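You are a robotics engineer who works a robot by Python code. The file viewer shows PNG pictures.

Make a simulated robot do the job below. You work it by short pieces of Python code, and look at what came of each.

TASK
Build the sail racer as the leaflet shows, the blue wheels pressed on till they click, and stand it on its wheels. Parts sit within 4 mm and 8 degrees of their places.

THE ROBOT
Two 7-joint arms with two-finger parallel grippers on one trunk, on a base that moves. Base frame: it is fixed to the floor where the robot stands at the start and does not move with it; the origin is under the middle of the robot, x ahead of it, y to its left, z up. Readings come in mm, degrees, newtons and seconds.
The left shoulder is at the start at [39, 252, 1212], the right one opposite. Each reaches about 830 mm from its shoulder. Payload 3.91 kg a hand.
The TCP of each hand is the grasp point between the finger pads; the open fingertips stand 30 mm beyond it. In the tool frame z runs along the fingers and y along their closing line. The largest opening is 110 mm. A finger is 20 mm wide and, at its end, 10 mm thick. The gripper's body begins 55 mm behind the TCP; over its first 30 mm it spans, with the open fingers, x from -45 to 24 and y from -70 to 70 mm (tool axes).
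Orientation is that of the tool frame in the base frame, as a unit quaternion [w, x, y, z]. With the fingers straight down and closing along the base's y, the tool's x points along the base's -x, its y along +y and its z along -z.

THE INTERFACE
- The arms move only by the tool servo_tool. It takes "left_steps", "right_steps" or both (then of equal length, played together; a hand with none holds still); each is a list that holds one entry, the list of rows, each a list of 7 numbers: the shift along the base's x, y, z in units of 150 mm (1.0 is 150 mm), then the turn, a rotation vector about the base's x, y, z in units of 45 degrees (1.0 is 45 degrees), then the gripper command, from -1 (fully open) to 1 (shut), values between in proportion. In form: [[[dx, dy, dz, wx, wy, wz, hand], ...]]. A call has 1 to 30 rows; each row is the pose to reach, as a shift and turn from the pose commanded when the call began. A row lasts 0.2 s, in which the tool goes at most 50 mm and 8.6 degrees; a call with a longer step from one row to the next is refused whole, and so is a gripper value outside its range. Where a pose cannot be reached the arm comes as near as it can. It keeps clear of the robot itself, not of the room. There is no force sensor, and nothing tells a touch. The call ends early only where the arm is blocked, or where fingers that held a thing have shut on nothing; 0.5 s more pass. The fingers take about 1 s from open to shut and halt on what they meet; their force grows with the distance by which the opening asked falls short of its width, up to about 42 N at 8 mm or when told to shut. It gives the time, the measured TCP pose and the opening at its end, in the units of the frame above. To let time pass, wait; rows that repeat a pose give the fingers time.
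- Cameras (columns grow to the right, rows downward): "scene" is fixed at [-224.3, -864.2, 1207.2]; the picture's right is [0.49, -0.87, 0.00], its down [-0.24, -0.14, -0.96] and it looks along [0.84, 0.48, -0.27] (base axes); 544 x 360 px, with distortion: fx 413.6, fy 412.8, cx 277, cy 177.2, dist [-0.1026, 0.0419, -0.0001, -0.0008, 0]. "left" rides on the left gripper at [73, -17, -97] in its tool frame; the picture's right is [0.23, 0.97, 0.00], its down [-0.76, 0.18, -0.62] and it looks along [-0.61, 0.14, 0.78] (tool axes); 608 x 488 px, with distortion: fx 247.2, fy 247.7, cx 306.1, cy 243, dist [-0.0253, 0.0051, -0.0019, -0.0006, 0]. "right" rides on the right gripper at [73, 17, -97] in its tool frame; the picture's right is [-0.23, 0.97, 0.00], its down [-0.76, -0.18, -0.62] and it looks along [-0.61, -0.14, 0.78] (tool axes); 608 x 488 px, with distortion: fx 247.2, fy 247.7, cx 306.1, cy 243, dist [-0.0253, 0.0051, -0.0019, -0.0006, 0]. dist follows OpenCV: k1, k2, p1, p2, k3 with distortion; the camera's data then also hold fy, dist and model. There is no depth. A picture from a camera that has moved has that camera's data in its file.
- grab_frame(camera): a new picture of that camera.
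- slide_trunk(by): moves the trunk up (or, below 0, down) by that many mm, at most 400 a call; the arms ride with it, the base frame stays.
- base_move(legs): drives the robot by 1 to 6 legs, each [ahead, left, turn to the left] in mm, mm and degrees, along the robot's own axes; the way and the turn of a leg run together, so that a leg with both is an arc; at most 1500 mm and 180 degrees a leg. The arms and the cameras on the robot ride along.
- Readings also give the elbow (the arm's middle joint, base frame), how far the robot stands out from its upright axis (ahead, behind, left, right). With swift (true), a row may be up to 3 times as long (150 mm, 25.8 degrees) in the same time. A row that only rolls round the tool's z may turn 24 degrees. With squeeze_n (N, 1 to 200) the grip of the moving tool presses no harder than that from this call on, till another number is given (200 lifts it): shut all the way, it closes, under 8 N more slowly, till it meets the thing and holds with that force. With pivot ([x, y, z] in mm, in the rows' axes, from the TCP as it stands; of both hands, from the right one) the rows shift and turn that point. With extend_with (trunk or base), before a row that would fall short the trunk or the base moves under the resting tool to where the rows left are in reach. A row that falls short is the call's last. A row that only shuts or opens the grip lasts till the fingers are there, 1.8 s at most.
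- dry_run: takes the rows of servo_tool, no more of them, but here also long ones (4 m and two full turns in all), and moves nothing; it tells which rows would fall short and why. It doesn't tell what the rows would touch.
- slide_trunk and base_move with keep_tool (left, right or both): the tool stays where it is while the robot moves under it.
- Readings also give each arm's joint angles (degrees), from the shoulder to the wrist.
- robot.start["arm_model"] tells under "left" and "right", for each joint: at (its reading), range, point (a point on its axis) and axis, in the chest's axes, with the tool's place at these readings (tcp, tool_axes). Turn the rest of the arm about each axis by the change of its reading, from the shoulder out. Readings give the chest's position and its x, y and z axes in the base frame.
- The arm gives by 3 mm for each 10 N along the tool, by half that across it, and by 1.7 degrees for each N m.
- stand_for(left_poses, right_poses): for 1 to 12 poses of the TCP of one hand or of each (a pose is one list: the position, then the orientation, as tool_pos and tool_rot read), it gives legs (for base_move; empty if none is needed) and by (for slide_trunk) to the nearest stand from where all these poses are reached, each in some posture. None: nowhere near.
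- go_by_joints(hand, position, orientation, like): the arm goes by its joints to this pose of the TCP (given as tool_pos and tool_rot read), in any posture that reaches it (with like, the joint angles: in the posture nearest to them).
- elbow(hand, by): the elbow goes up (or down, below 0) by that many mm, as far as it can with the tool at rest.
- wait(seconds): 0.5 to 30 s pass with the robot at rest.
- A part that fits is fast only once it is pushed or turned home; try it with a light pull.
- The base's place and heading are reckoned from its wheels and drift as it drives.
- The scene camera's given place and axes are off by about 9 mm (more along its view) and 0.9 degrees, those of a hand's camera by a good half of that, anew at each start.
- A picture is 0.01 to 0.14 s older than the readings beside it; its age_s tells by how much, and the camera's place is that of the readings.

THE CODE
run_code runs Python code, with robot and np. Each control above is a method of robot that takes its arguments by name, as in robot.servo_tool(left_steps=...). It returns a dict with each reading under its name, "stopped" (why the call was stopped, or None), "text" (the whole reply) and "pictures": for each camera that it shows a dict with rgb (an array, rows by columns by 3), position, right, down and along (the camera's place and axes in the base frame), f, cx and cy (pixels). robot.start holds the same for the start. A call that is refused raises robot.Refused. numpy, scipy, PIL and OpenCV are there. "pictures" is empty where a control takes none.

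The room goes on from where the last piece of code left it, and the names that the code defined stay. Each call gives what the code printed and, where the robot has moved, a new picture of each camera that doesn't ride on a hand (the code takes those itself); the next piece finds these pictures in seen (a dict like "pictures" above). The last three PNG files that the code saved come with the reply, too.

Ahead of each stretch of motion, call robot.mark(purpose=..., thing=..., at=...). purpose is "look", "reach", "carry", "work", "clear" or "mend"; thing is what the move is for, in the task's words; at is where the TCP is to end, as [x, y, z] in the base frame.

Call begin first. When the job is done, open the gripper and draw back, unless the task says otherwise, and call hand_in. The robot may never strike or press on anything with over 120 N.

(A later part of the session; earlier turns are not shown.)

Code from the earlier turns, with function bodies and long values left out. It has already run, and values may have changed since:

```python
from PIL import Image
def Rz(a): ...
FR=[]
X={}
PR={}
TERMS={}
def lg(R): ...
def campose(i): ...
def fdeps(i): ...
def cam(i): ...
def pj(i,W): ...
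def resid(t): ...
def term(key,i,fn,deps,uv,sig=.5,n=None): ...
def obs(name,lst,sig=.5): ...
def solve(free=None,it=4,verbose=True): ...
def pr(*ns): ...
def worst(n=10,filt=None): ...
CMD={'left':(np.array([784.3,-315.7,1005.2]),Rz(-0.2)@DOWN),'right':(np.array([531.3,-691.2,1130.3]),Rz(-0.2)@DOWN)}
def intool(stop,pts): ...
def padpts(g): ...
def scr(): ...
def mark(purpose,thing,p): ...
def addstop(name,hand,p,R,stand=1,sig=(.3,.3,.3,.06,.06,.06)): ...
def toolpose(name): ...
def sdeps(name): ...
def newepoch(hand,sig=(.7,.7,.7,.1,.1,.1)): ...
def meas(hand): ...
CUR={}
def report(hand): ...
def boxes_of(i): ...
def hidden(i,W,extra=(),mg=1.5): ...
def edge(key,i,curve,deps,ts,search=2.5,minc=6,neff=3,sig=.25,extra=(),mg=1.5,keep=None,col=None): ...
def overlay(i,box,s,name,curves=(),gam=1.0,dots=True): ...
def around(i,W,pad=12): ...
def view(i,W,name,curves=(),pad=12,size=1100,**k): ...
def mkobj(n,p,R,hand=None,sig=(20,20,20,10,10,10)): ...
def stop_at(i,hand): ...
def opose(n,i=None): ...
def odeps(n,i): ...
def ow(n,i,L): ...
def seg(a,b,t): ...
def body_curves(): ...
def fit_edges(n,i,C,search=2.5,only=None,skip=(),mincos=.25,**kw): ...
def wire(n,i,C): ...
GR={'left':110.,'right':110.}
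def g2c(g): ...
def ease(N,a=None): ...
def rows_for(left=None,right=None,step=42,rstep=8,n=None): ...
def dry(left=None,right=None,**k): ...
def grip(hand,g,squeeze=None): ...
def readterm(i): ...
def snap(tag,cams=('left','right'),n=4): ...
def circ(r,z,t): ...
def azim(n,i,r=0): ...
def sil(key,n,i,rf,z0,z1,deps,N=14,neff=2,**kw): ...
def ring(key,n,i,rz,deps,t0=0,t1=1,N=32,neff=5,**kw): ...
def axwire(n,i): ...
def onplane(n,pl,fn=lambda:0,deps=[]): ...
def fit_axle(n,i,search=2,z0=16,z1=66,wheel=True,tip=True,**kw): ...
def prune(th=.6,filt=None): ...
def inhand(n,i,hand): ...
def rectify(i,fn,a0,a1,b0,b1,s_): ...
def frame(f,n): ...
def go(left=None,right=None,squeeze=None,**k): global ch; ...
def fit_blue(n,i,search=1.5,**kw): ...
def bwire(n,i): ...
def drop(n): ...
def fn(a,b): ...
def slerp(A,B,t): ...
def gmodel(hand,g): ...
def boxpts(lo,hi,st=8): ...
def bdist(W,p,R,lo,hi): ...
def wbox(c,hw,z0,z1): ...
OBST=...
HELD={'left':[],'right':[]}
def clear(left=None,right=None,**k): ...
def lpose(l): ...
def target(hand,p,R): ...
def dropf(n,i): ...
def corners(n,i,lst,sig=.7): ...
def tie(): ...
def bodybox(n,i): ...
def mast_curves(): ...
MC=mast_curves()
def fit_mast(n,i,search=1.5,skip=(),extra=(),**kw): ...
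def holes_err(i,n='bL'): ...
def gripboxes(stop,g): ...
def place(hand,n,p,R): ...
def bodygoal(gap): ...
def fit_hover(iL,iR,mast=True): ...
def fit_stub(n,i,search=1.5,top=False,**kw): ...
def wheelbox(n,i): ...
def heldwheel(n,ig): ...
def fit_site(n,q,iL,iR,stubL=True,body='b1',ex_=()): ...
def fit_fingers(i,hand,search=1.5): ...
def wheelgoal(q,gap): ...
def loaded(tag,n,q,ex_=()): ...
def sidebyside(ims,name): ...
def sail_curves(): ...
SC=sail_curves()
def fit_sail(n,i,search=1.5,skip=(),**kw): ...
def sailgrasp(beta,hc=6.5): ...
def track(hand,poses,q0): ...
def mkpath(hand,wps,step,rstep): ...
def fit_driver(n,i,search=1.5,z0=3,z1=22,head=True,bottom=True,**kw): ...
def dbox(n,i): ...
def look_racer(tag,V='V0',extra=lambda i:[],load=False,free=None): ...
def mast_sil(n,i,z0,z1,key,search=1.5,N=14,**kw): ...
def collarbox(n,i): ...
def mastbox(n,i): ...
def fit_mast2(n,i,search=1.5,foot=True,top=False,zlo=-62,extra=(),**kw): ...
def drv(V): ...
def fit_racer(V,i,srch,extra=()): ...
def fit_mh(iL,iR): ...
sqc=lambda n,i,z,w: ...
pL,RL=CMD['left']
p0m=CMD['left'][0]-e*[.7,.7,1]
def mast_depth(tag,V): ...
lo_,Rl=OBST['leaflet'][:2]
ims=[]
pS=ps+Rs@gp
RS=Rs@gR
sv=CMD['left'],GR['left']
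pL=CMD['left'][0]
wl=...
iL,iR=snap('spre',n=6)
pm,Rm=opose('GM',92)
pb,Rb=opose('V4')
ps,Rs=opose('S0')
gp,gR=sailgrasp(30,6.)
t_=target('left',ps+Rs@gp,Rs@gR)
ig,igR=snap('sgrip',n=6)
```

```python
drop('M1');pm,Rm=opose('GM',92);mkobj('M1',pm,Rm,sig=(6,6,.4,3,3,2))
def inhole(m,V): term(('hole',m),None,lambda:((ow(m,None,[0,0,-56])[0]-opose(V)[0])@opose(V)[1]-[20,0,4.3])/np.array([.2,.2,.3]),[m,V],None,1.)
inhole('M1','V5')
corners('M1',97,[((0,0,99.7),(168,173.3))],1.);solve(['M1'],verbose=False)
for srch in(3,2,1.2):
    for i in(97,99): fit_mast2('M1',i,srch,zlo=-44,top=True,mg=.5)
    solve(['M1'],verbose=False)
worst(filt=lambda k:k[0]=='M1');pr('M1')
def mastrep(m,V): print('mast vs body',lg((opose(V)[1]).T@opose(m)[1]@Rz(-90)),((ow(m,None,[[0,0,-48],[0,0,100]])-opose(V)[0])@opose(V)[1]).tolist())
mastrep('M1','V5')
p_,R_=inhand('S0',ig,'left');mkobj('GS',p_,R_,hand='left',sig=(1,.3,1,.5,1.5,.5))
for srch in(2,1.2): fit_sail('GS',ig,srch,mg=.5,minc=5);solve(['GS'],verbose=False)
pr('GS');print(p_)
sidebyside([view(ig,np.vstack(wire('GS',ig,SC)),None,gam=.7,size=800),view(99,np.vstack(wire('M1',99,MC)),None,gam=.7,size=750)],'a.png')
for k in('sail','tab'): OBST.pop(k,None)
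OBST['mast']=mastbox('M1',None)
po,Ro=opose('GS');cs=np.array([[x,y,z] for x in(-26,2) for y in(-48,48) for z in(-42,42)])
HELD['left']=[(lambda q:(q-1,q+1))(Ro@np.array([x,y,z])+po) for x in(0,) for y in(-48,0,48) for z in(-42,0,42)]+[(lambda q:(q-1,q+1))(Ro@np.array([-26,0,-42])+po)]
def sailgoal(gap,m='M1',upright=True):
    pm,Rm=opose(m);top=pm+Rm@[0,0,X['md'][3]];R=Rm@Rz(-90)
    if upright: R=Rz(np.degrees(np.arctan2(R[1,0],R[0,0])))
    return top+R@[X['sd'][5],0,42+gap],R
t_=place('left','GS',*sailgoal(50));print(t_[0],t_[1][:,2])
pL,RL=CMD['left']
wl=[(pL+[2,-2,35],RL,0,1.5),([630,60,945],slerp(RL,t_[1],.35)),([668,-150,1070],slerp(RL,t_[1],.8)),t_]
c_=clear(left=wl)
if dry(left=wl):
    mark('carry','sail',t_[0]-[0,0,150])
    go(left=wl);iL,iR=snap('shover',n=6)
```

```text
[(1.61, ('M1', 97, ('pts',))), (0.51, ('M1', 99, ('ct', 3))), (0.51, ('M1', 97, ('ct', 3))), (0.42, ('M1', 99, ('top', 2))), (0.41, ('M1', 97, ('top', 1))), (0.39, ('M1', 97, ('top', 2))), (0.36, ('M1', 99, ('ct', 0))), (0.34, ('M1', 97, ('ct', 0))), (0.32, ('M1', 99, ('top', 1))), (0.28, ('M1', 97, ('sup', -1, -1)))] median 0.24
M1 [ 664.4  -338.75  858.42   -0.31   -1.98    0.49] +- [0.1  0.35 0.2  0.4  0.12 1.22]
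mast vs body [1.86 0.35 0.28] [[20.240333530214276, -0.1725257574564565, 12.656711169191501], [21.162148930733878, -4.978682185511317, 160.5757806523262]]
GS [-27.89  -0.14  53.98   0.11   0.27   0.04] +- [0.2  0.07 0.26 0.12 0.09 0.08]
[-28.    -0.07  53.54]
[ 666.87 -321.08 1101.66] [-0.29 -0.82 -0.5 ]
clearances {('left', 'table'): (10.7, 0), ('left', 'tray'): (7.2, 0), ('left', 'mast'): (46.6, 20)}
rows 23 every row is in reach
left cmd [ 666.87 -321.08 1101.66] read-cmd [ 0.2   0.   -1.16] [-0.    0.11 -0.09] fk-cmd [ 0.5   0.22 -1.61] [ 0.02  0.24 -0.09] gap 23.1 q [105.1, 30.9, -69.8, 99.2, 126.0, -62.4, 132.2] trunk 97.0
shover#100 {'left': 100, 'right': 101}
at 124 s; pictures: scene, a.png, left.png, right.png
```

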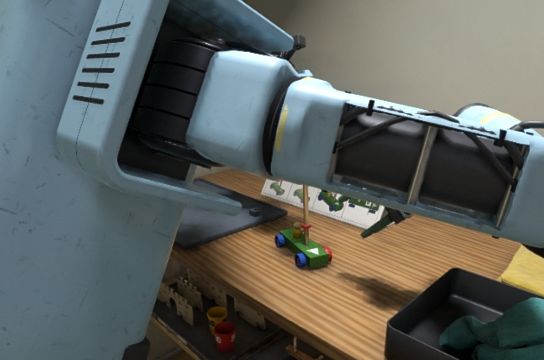

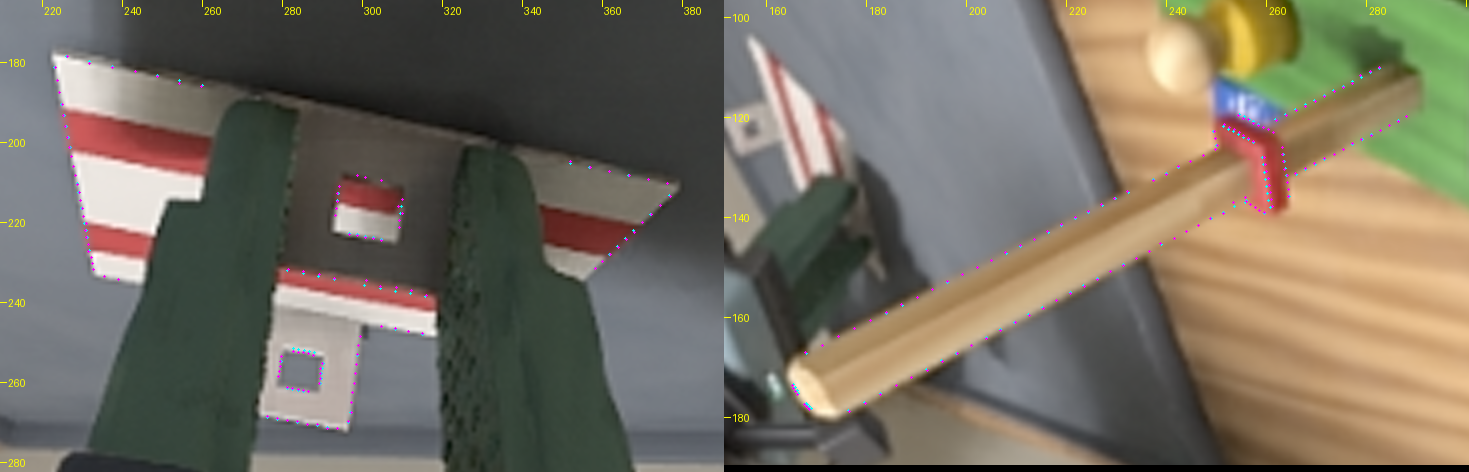

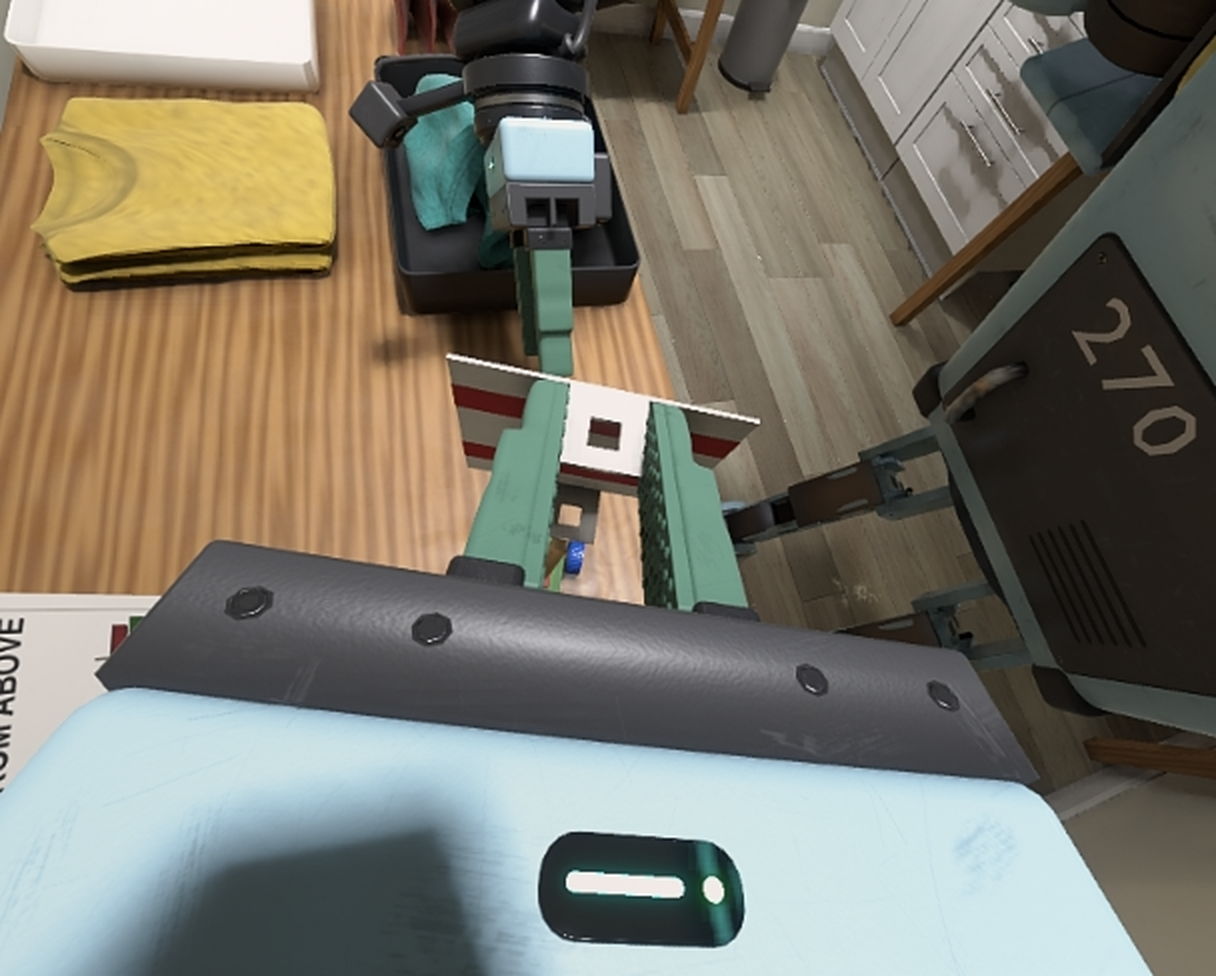

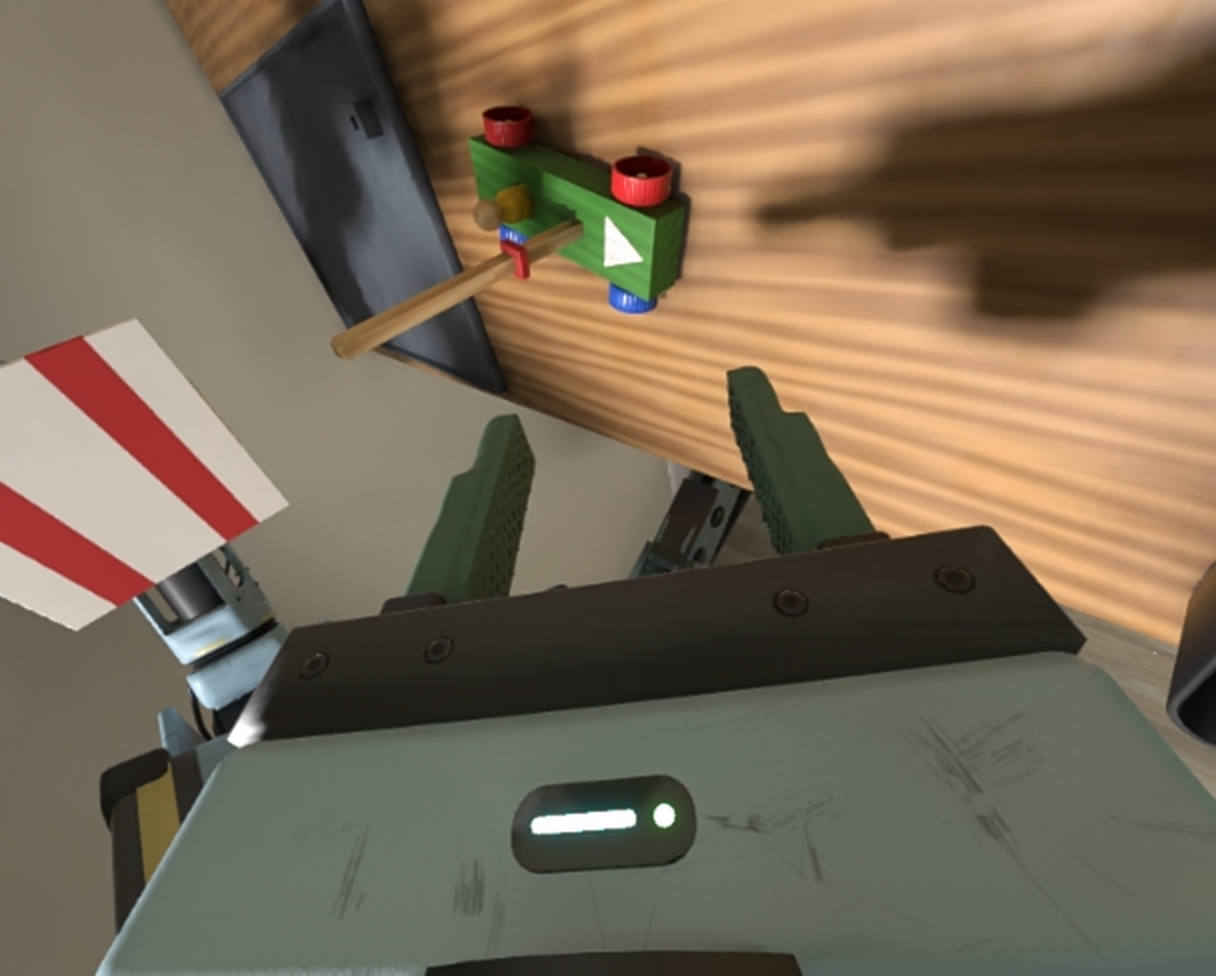

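```python
S_=lambda:X['sd'];E=np.eye(3);PR['sd'][0][7]=2.;X['sd'][7]=2.
for sg in(-1,1):
    SC[('fs',sg)]=(lambda t,sg=sg:seg([S_()[7],sg*S_()[0],-S_()[1]],[S_()[7],sg*S_()[0],S_()[1]],t),['sd'],[E[0]],np.linspace(.04,.96,24),2)
    SC[('fe',sg)]=(lambda t,sg=sg:seg([S_()[7],-S_()[0],sg*S_()[1]],[S_()[7],S_()[0],sg*S_()[1]],t),['sd'],[E[0]],np.linspace(.04,.96,24),2)
TERMS.pop(('M1',97,('pts',)),None)
po,Ro=opose('GS');mkobj('GS2',po,Ro,hand='left',sig=(.5,.2,.5,.3,.8,.3))
def sailboxes(n,i):
    p,R=opose(n,i);return [(p,R,np.array([0,-48,-42.]),np.array([2,48,42.])),(p,R,np.array([-25.5,-12,40.]),np.array([0,12,42.])),(p,R,np.array([-25.5,-12,-42.]),np.array([0,12,-40.]))]
def fit_sh(iL,iR,m='M1',V='V5',topL=False):
    for srch in(2.5,1.5,1.2):
        fit_sail('GS2',iL,1.2,mg=.5,minc=5);fit_sail('GS2',iR,srch,mg=1)
        fit_mast2(m,iR,1.5,zlo=-44,top=True,mg=.5,extra=sailboxes('GS2',iR))
        mast_sil(m,iL,3,95,'sup',min(srch,2),N=30,extra=sailboxes('GS2',iL),mg=.3)
        fit_racer(V,iR,1.5,[mastbox(m,iR),collarbox(m,iR)]+sailboxes('GS2',iR))
        solve(verbose=False)
    prune();solve();pr('GS2',m,CUR['left']);mastrep(m,V)
    e=ow('GS2',iL,[-X['sd'][5],0,-42])[0]-ow(m,None,[0,0,X['md'][3]])[0];print('lower hole minus mast top',e,'in racer axes',e@opose(V)[1],'turn',lg(opose('GS2',iL)[1]@(opose(m)[1]@Rz(-90)).T));return e
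e=fit_sh(iL,iR)
def show_sh(iL,iR,m='M1'):
    sidebyside([overlay(iL,(262,232,312,300),12,None,[sqc(m,iL,X['md'][3],2.4)],gam=.6),view(iR,np.vstack(wire('GS2',iR,SC)+[sqc(m,iR,60,5)]),None,gam=.7,size=850)],'a.png')
show_sh(iL,iR)
```

```text
pruned [('GS', 98, ('h', -1, 1, 0)), ('GS2', 101, ('fs', 1))]
cost 2414.7 terms 1366
GS2 [-27.65  -0.18  53.66   0.01   0.2    0.04] +- [0.18 0.08 0.24 0.11 0.09 0.08]
M1 [ 664.18 -338.6   857.83   -0.37   -2.1     0.51] +- [0.27 0.31 0.21 0.24 0.11 1.09]
s100 [ 0.35 -0.17  0.48  0.05  0.22 -0.1 ] +- [0.31 0.32 0.29 0.07 0.07 0.07]
mast vs body [1.98 0.33 0.28] [[20.091339946871532, -0.23572995898829419, 12.22562551381288], [20.950677214713973, -5.359450678408277, 160.13441168099604]]
lower hole minus mast top [ 0.49 -0.36 51.12] in racer axes [ 0.15  0.65 51.12] turn [ 0.21  2.3  -0.14]
at 124 s; pictures: a.png
```

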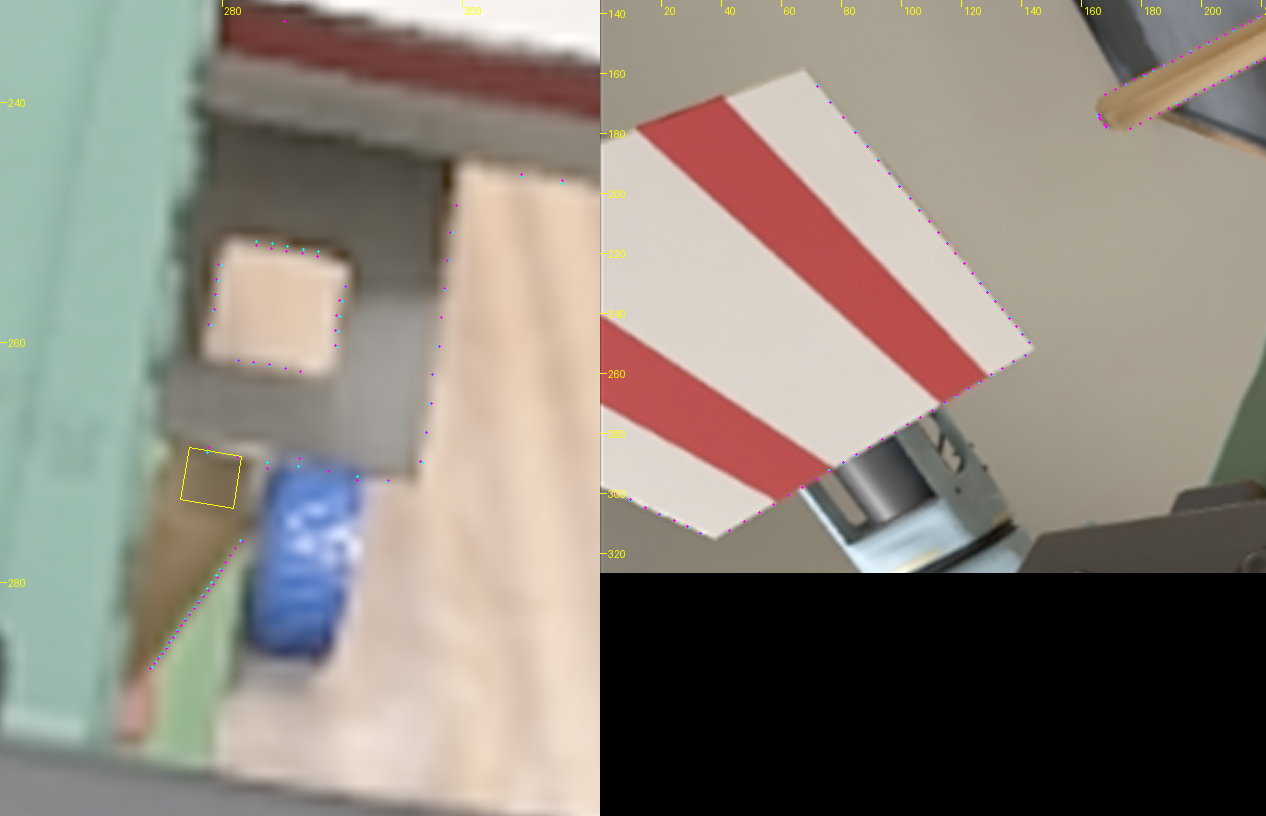

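```python
t_=place('left','GS2',*sailgoal(3));print(t_[0]-CMD['left'][0],lg(t_[1]@CMD['left'][1].T))
go(left=[t_],step=20)
iL,iR=snap('snear',n=6);e=fit_sh(iL,iR);show_sh(iL,iR)
```

```text
[ -0.94   0.14 -48.05] [ 0.14 -0.25  0.14]
left cmd [ 665.93 -320.94 1053.61] read-cmd [-0.31  0.76 -0.11] [0.23 0.16 0.27] fk-cmd [-1.01  1.73 -0.08] [0.15 0.17 0.18] gap 23.1 q [101.5, 32.1, -72.9, 100.6, 123.7, -59.0, 128.9] trunk 97.0
snear#102 {'left': 102, 'right': 103}
pruned [('GS2', 103, ('fs', 1))]
cost 2471.4 terms 1409
GS2 [-27.65  -0.18  53.68   0.01   0.21   0.04] +- [0.15 0.07 0.22 0.09 0.08 0.06]
M1 [ 664.23 -338.61  857.79   -0.38   -2.11    0.49] +- [0.25 0.28 0.2  0.21 0.1  0.98]
s102 [-0.12  0.22  0.27  0.21  0.21  0.18] +- [0.26 0.28 0.24 0.07 0.07 0.07]
mast vs body [1.99 0.31 0.26] [[20.097222326757006, -0.21605468660625154, 12.229970248993938], [20.900551977425284, -5.341918667029172, 160.1389969509723]]
lower hole minus mast top [-0.42  0.59  2.76] in racer axes [-0.42 -0.59  2.76] turn [0.5  2.07 0.33]
at 125 s; pictures: scene, left.png, right.png, a.png
```

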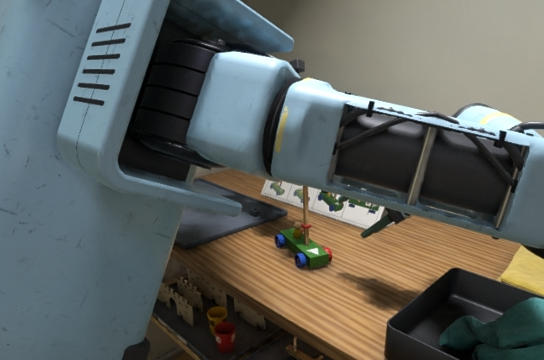

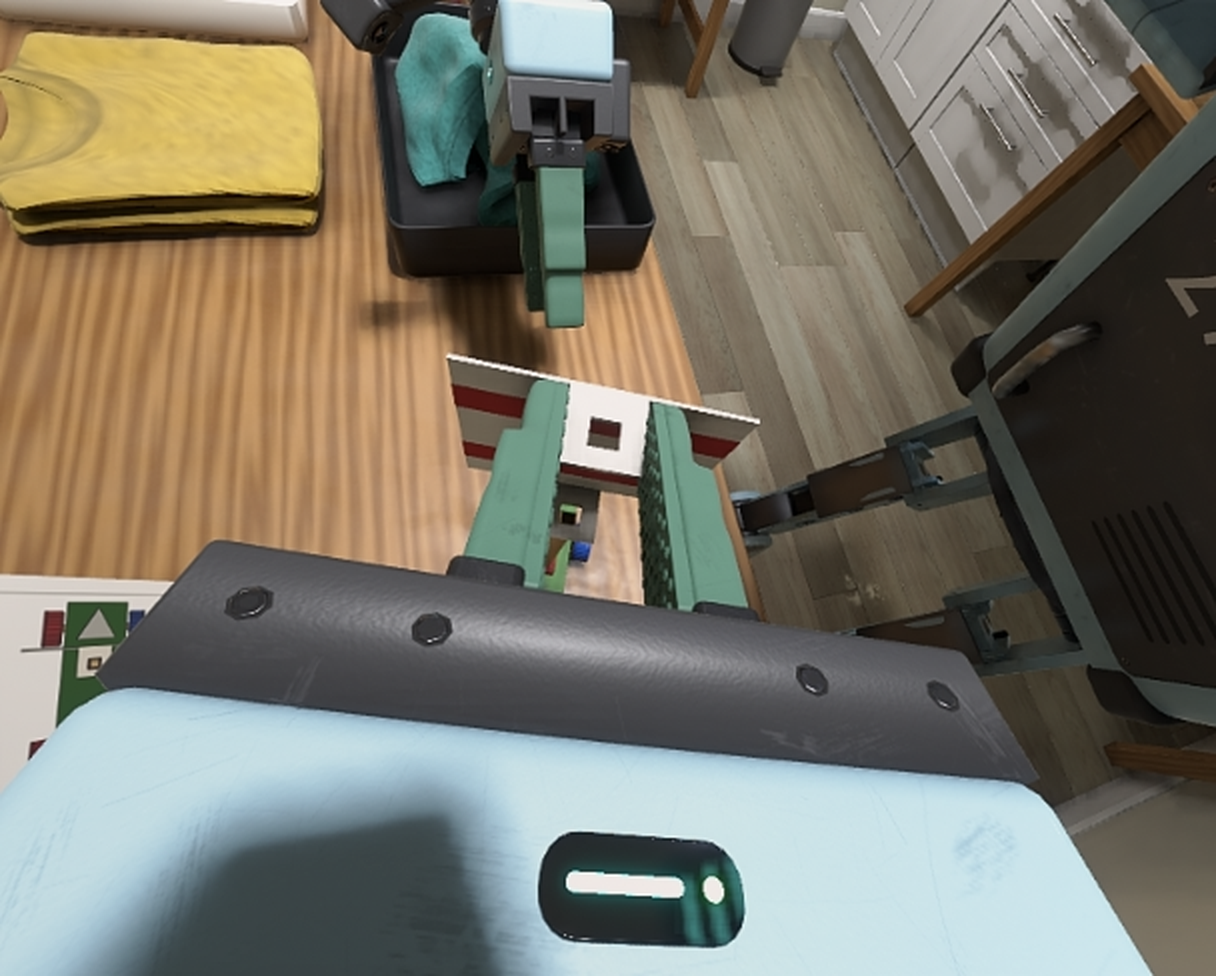

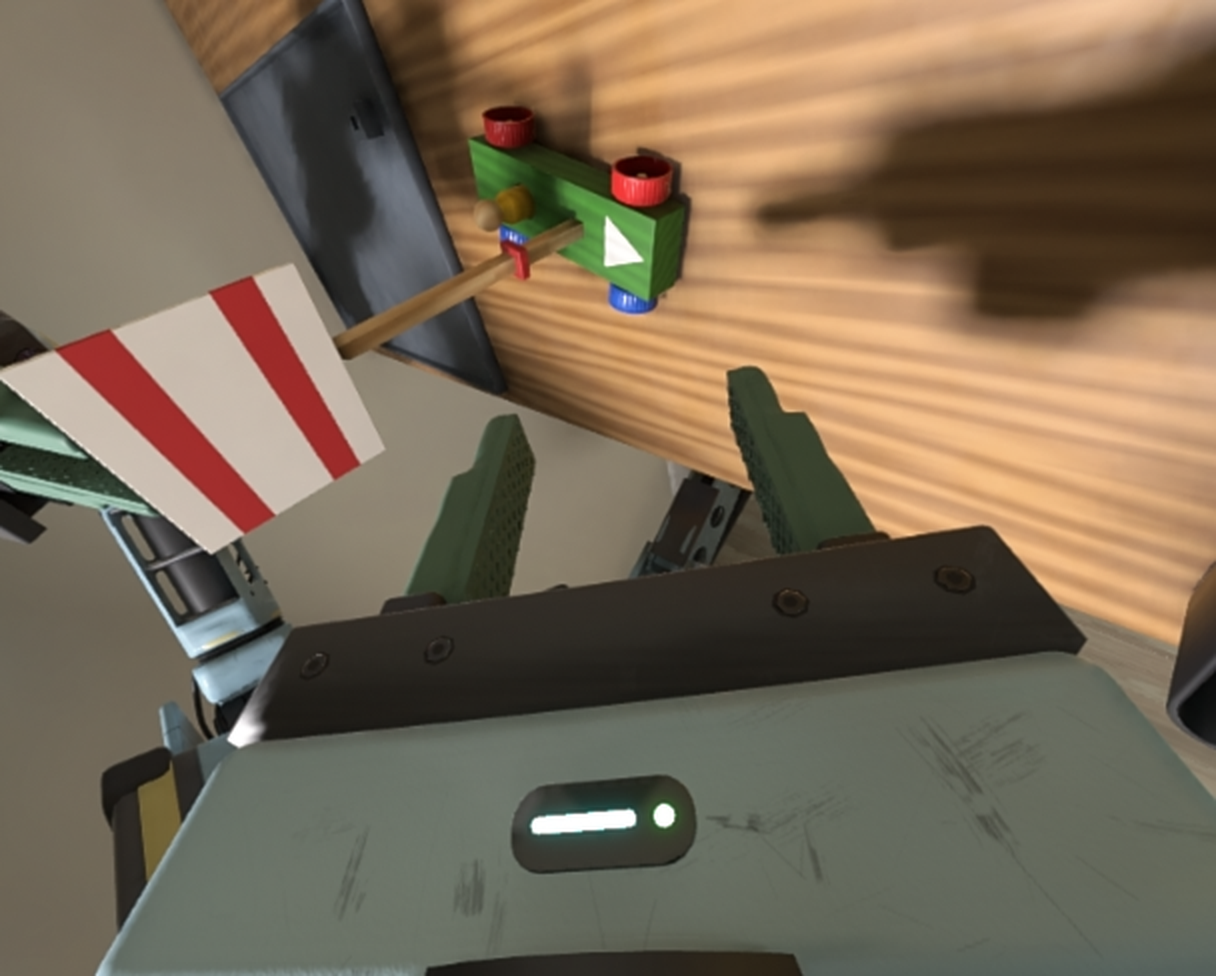

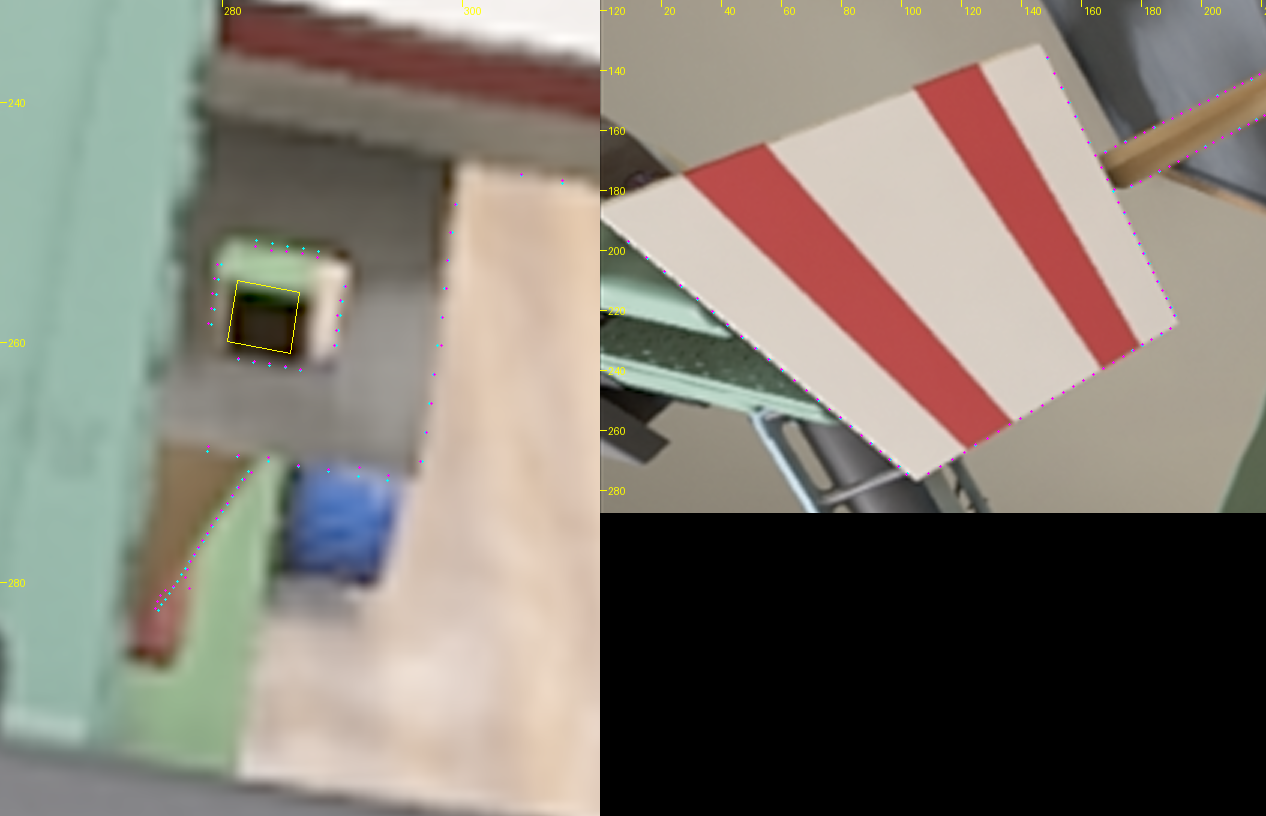

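```python
import inspect
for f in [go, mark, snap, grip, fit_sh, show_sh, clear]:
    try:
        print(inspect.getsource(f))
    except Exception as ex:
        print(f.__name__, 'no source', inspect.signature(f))
print(CMD['left'], CMD['right'], e)
show_sh(iL,iR,'M1')
```

```text
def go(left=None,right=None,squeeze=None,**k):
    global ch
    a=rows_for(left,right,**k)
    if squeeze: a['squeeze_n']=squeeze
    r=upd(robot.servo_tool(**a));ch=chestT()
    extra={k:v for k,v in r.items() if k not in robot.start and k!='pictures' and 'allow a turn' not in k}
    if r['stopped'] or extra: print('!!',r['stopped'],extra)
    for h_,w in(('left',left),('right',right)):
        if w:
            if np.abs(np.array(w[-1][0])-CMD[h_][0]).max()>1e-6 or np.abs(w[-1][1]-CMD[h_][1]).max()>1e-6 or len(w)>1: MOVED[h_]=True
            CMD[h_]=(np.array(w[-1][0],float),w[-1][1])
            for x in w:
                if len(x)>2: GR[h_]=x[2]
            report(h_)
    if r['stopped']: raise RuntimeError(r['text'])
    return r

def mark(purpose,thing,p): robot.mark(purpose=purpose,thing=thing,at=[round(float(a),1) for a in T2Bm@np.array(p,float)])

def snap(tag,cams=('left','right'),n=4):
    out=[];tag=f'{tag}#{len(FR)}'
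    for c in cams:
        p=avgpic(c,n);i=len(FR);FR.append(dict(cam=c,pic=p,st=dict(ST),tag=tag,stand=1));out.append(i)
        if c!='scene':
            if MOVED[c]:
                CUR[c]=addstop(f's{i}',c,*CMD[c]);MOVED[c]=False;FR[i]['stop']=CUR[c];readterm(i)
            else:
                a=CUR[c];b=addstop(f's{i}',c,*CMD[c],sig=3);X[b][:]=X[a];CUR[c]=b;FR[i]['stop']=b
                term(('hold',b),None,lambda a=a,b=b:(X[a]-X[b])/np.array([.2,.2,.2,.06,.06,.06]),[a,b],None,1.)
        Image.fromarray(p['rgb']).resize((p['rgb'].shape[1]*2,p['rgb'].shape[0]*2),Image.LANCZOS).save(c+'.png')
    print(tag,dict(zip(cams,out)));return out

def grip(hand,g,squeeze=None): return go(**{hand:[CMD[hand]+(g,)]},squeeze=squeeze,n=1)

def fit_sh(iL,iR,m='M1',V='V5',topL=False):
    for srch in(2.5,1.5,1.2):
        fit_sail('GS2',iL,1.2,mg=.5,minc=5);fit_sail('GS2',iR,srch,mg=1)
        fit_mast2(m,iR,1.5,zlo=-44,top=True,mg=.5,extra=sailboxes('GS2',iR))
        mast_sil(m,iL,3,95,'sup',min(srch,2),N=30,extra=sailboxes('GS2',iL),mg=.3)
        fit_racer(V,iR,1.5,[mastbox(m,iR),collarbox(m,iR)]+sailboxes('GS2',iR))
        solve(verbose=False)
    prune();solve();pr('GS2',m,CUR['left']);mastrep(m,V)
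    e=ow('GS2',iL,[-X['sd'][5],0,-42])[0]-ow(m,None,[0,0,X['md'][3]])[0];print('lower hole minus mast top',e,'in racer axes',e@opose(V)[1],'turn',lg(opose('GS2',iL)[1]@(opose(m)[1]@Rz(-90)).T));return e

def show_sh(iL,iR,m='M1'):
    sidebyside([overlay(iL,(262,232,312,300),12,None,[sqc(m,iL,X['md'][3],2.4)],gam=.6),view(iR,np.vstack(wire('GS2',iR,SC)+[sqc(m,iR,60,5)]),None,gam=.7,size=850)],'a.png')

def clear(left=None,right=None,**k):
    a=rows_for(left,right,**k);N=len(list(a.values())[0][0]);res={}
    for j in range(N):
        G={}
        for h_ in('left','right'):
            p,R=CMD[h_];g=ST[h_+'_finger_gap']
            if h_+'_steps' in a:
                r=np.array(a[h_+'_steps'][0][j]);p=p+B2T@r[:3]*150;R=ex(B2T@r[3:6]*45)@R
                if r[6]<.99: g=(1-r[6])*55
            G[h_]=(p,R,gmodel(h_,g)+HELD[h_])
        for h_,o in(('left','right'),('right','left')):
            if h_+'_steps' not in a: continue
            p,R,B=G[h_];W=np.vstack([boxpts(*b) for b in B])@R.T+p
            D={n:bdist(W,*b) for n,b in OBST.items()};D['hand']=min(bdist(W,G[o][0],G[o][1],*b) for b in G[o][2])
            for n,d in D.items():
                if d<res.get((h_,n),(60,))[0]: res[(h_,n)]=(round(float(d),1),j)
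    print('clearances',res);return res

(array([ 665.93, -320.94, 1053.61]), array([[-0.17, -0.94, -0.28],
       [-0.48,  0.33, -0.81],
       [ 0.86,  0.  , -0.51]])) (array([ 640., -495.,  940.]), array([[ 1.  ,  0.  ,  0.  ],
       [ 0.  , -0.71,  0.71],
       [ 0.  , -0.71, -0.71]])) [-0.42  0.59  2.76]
at 125 s; pictures: a.png
```

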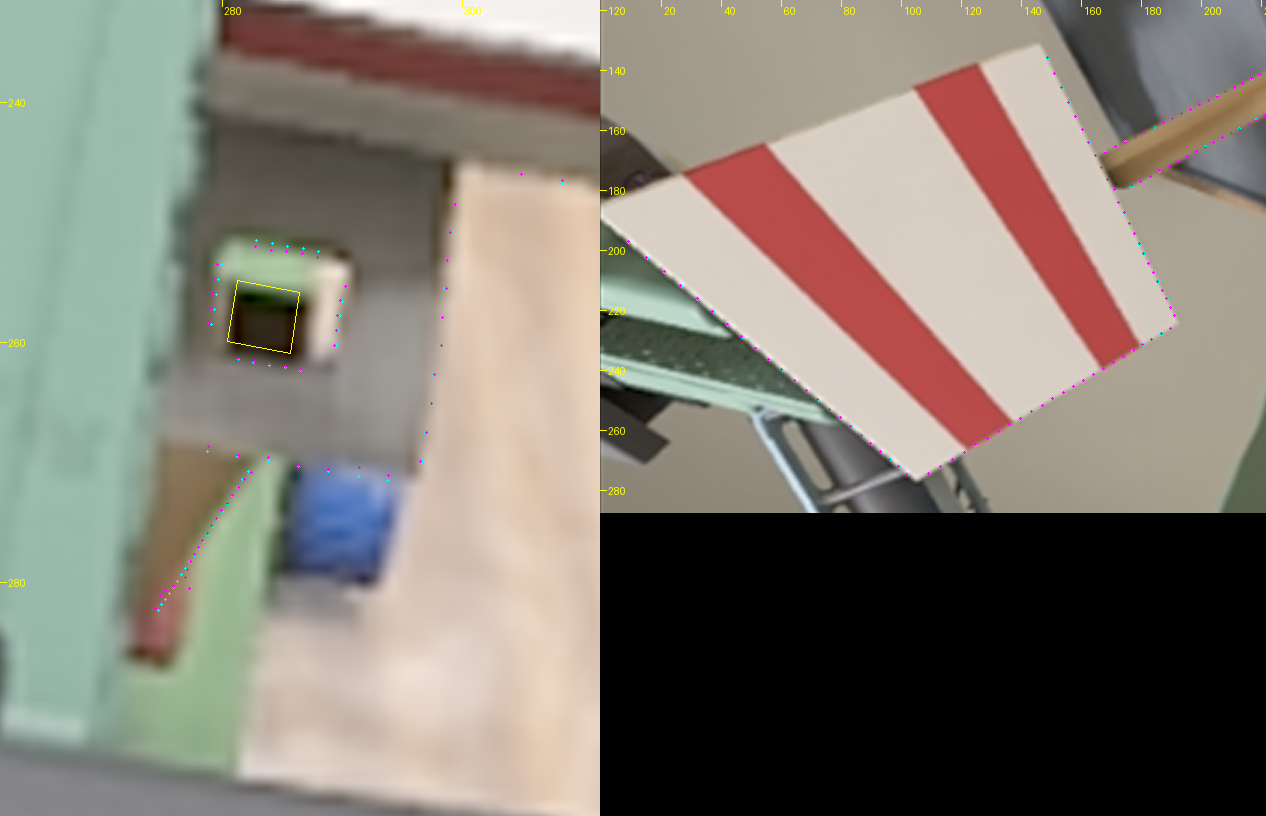

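```python
p,R=CMD['left']
p1=p+np.array([-e[0],-e[1],-1.2]);p2=p+np.array([-e[0],-e[1],-10.5])
print(X['sd'],X['md'])
print('sail axes',opose('GS2',iL)[1]); print('mast axes',opose('M1')[1])
pend=p2+np.array([5.7,-.8,-92])
print(dry(left=[(p1,R),(p2,R),(pend,R)]))
clear(left=[(p1,R),(p2,R),(pend,R)])
print(list(OBST))
Image.fromarray(FR[iL]['pic']['rgb']).resize((1216,976),Image.LANCZOS).save('left.png')
Image.fromarray(FR[iR]['pic']['rgb']).resize((1216,976),Image.LANCZOS).save('right.png')
```

```text
[47.96 41.95 12.03 25.28  2.06 14.12  4.61  1.97] [  4.03   7.75   5.32 100.07   2.06]
sail axes [[-0.32  0.95  0.  ]
 [-0.95 -0.32 -0.  ]
 [-0.   -0.    1.  ]]
mast axes [[ 0.94  0.33 -0.04]
 [-0.33  0.94  0.01]
 [ 0.04  0.01  1.  ]]
rows 5 every row is in reach
True
clearances {('left', 'mast'): (2.5, 4), ('left', 'driver'): (25.3, 4), ('left', 'racer'): (46.9, 4)}
['table', 'tray', 'bin', 'wall', 'leaflet', 'racer', 'driver', 'mast', 'holder']
at 125 s; pictures: scene, left.png, right.png
```

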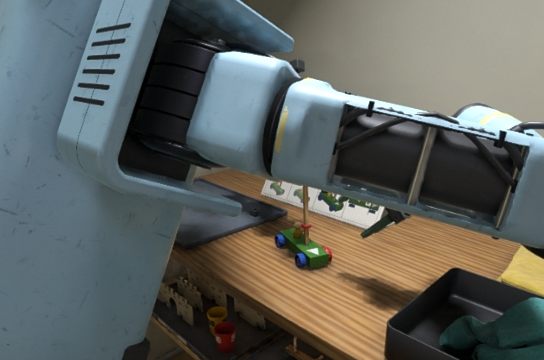

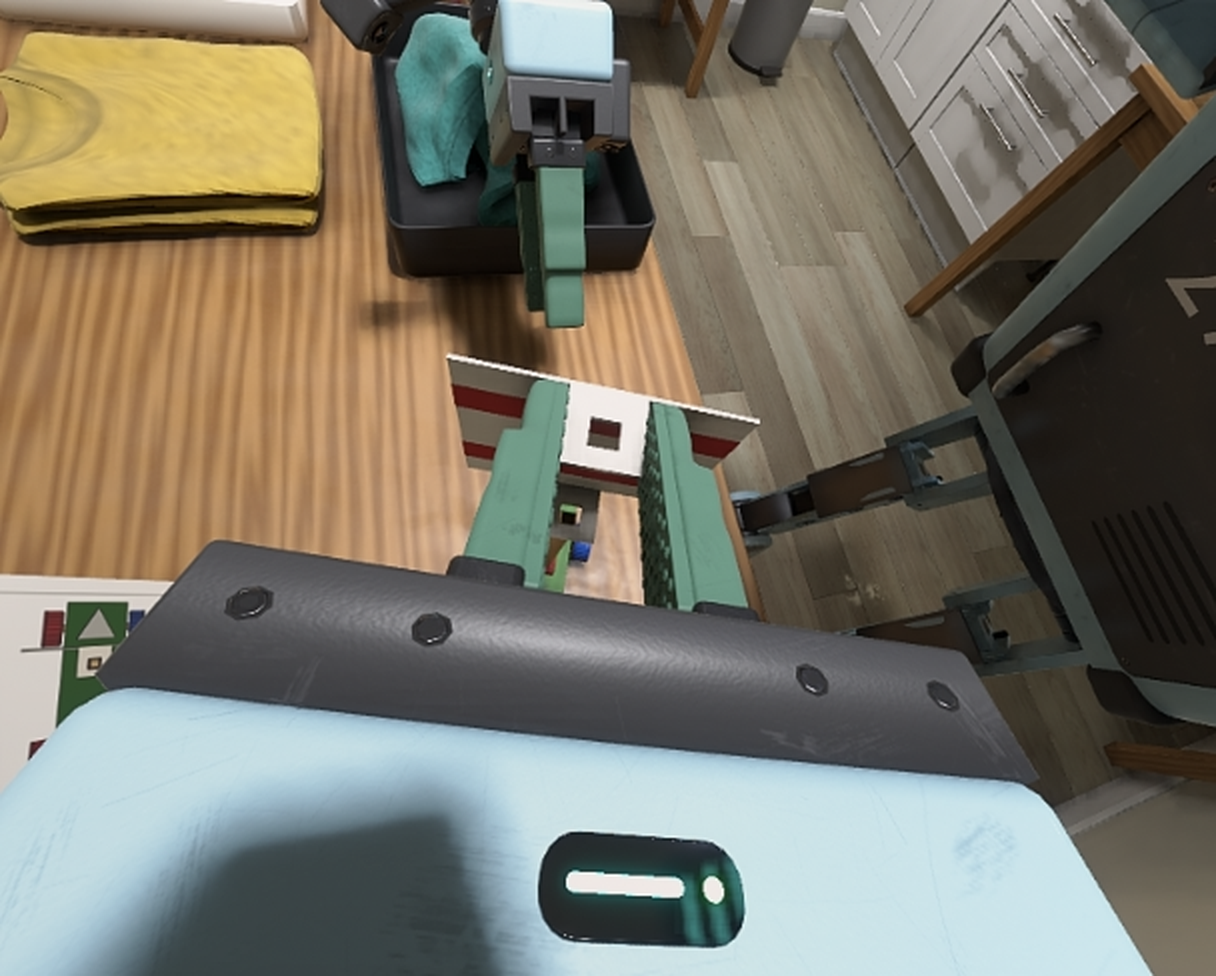

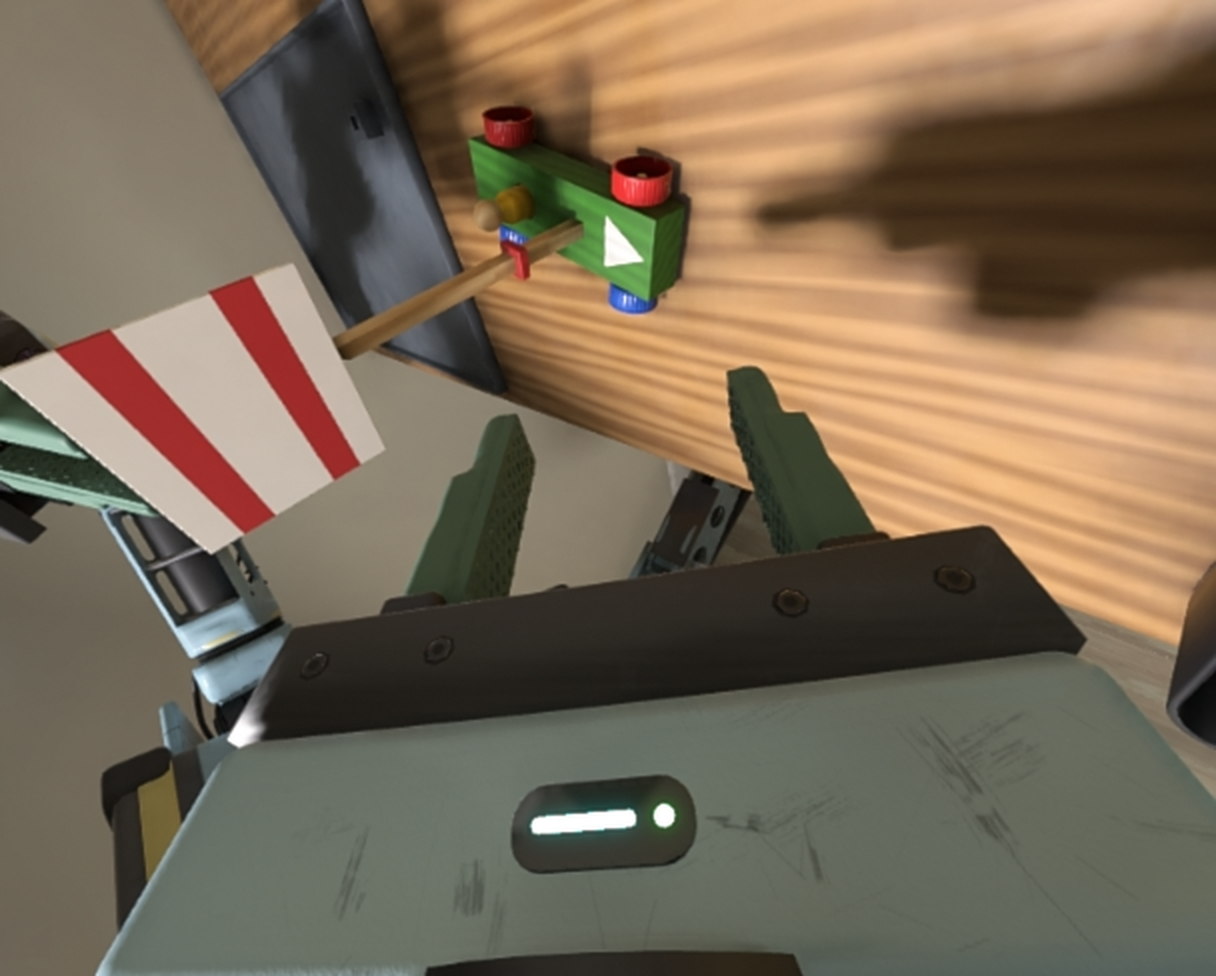

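```python
mark('work','sail onto the mast',p2)
r=go(left=[(p1,R),(p2,R)],n=5)
iL0,iR0=iL,iR
iL,iR=snap('sail on 1')
def crop(i,box,s,gam=.6):
    a=(255*(FR[i]['pic']['rgb']/255.)**gam).astype(np.uint8)
    return Image.fromarray(a).crop(box).resize(((box[2]-box[0])*s,(box[3]-box[1])*s),Image.LANCZOS)
sidebyside([crop(iL0,(262,182,332,300),8),crop(iL,(262,182,332,300),8)],'a.png')
```

```text
left cmd [ 666.35 -321.53 1043.11] read-cmd [ 0.02 -0.93 -0.61] [0.23 0.16 0.27] fk-cmd [-0.75  1.08  0.12] [0.19 0.2  0.18] gap 23.1 q [100.5, 31.9, -73.3, 100.3, 123.1, -58.6, 128.1] trunk 97.0
sail on 1#104 {'left': 104, 'right': 105}
at 127 s; pictures: scene, left.png, right.png, a.png
```

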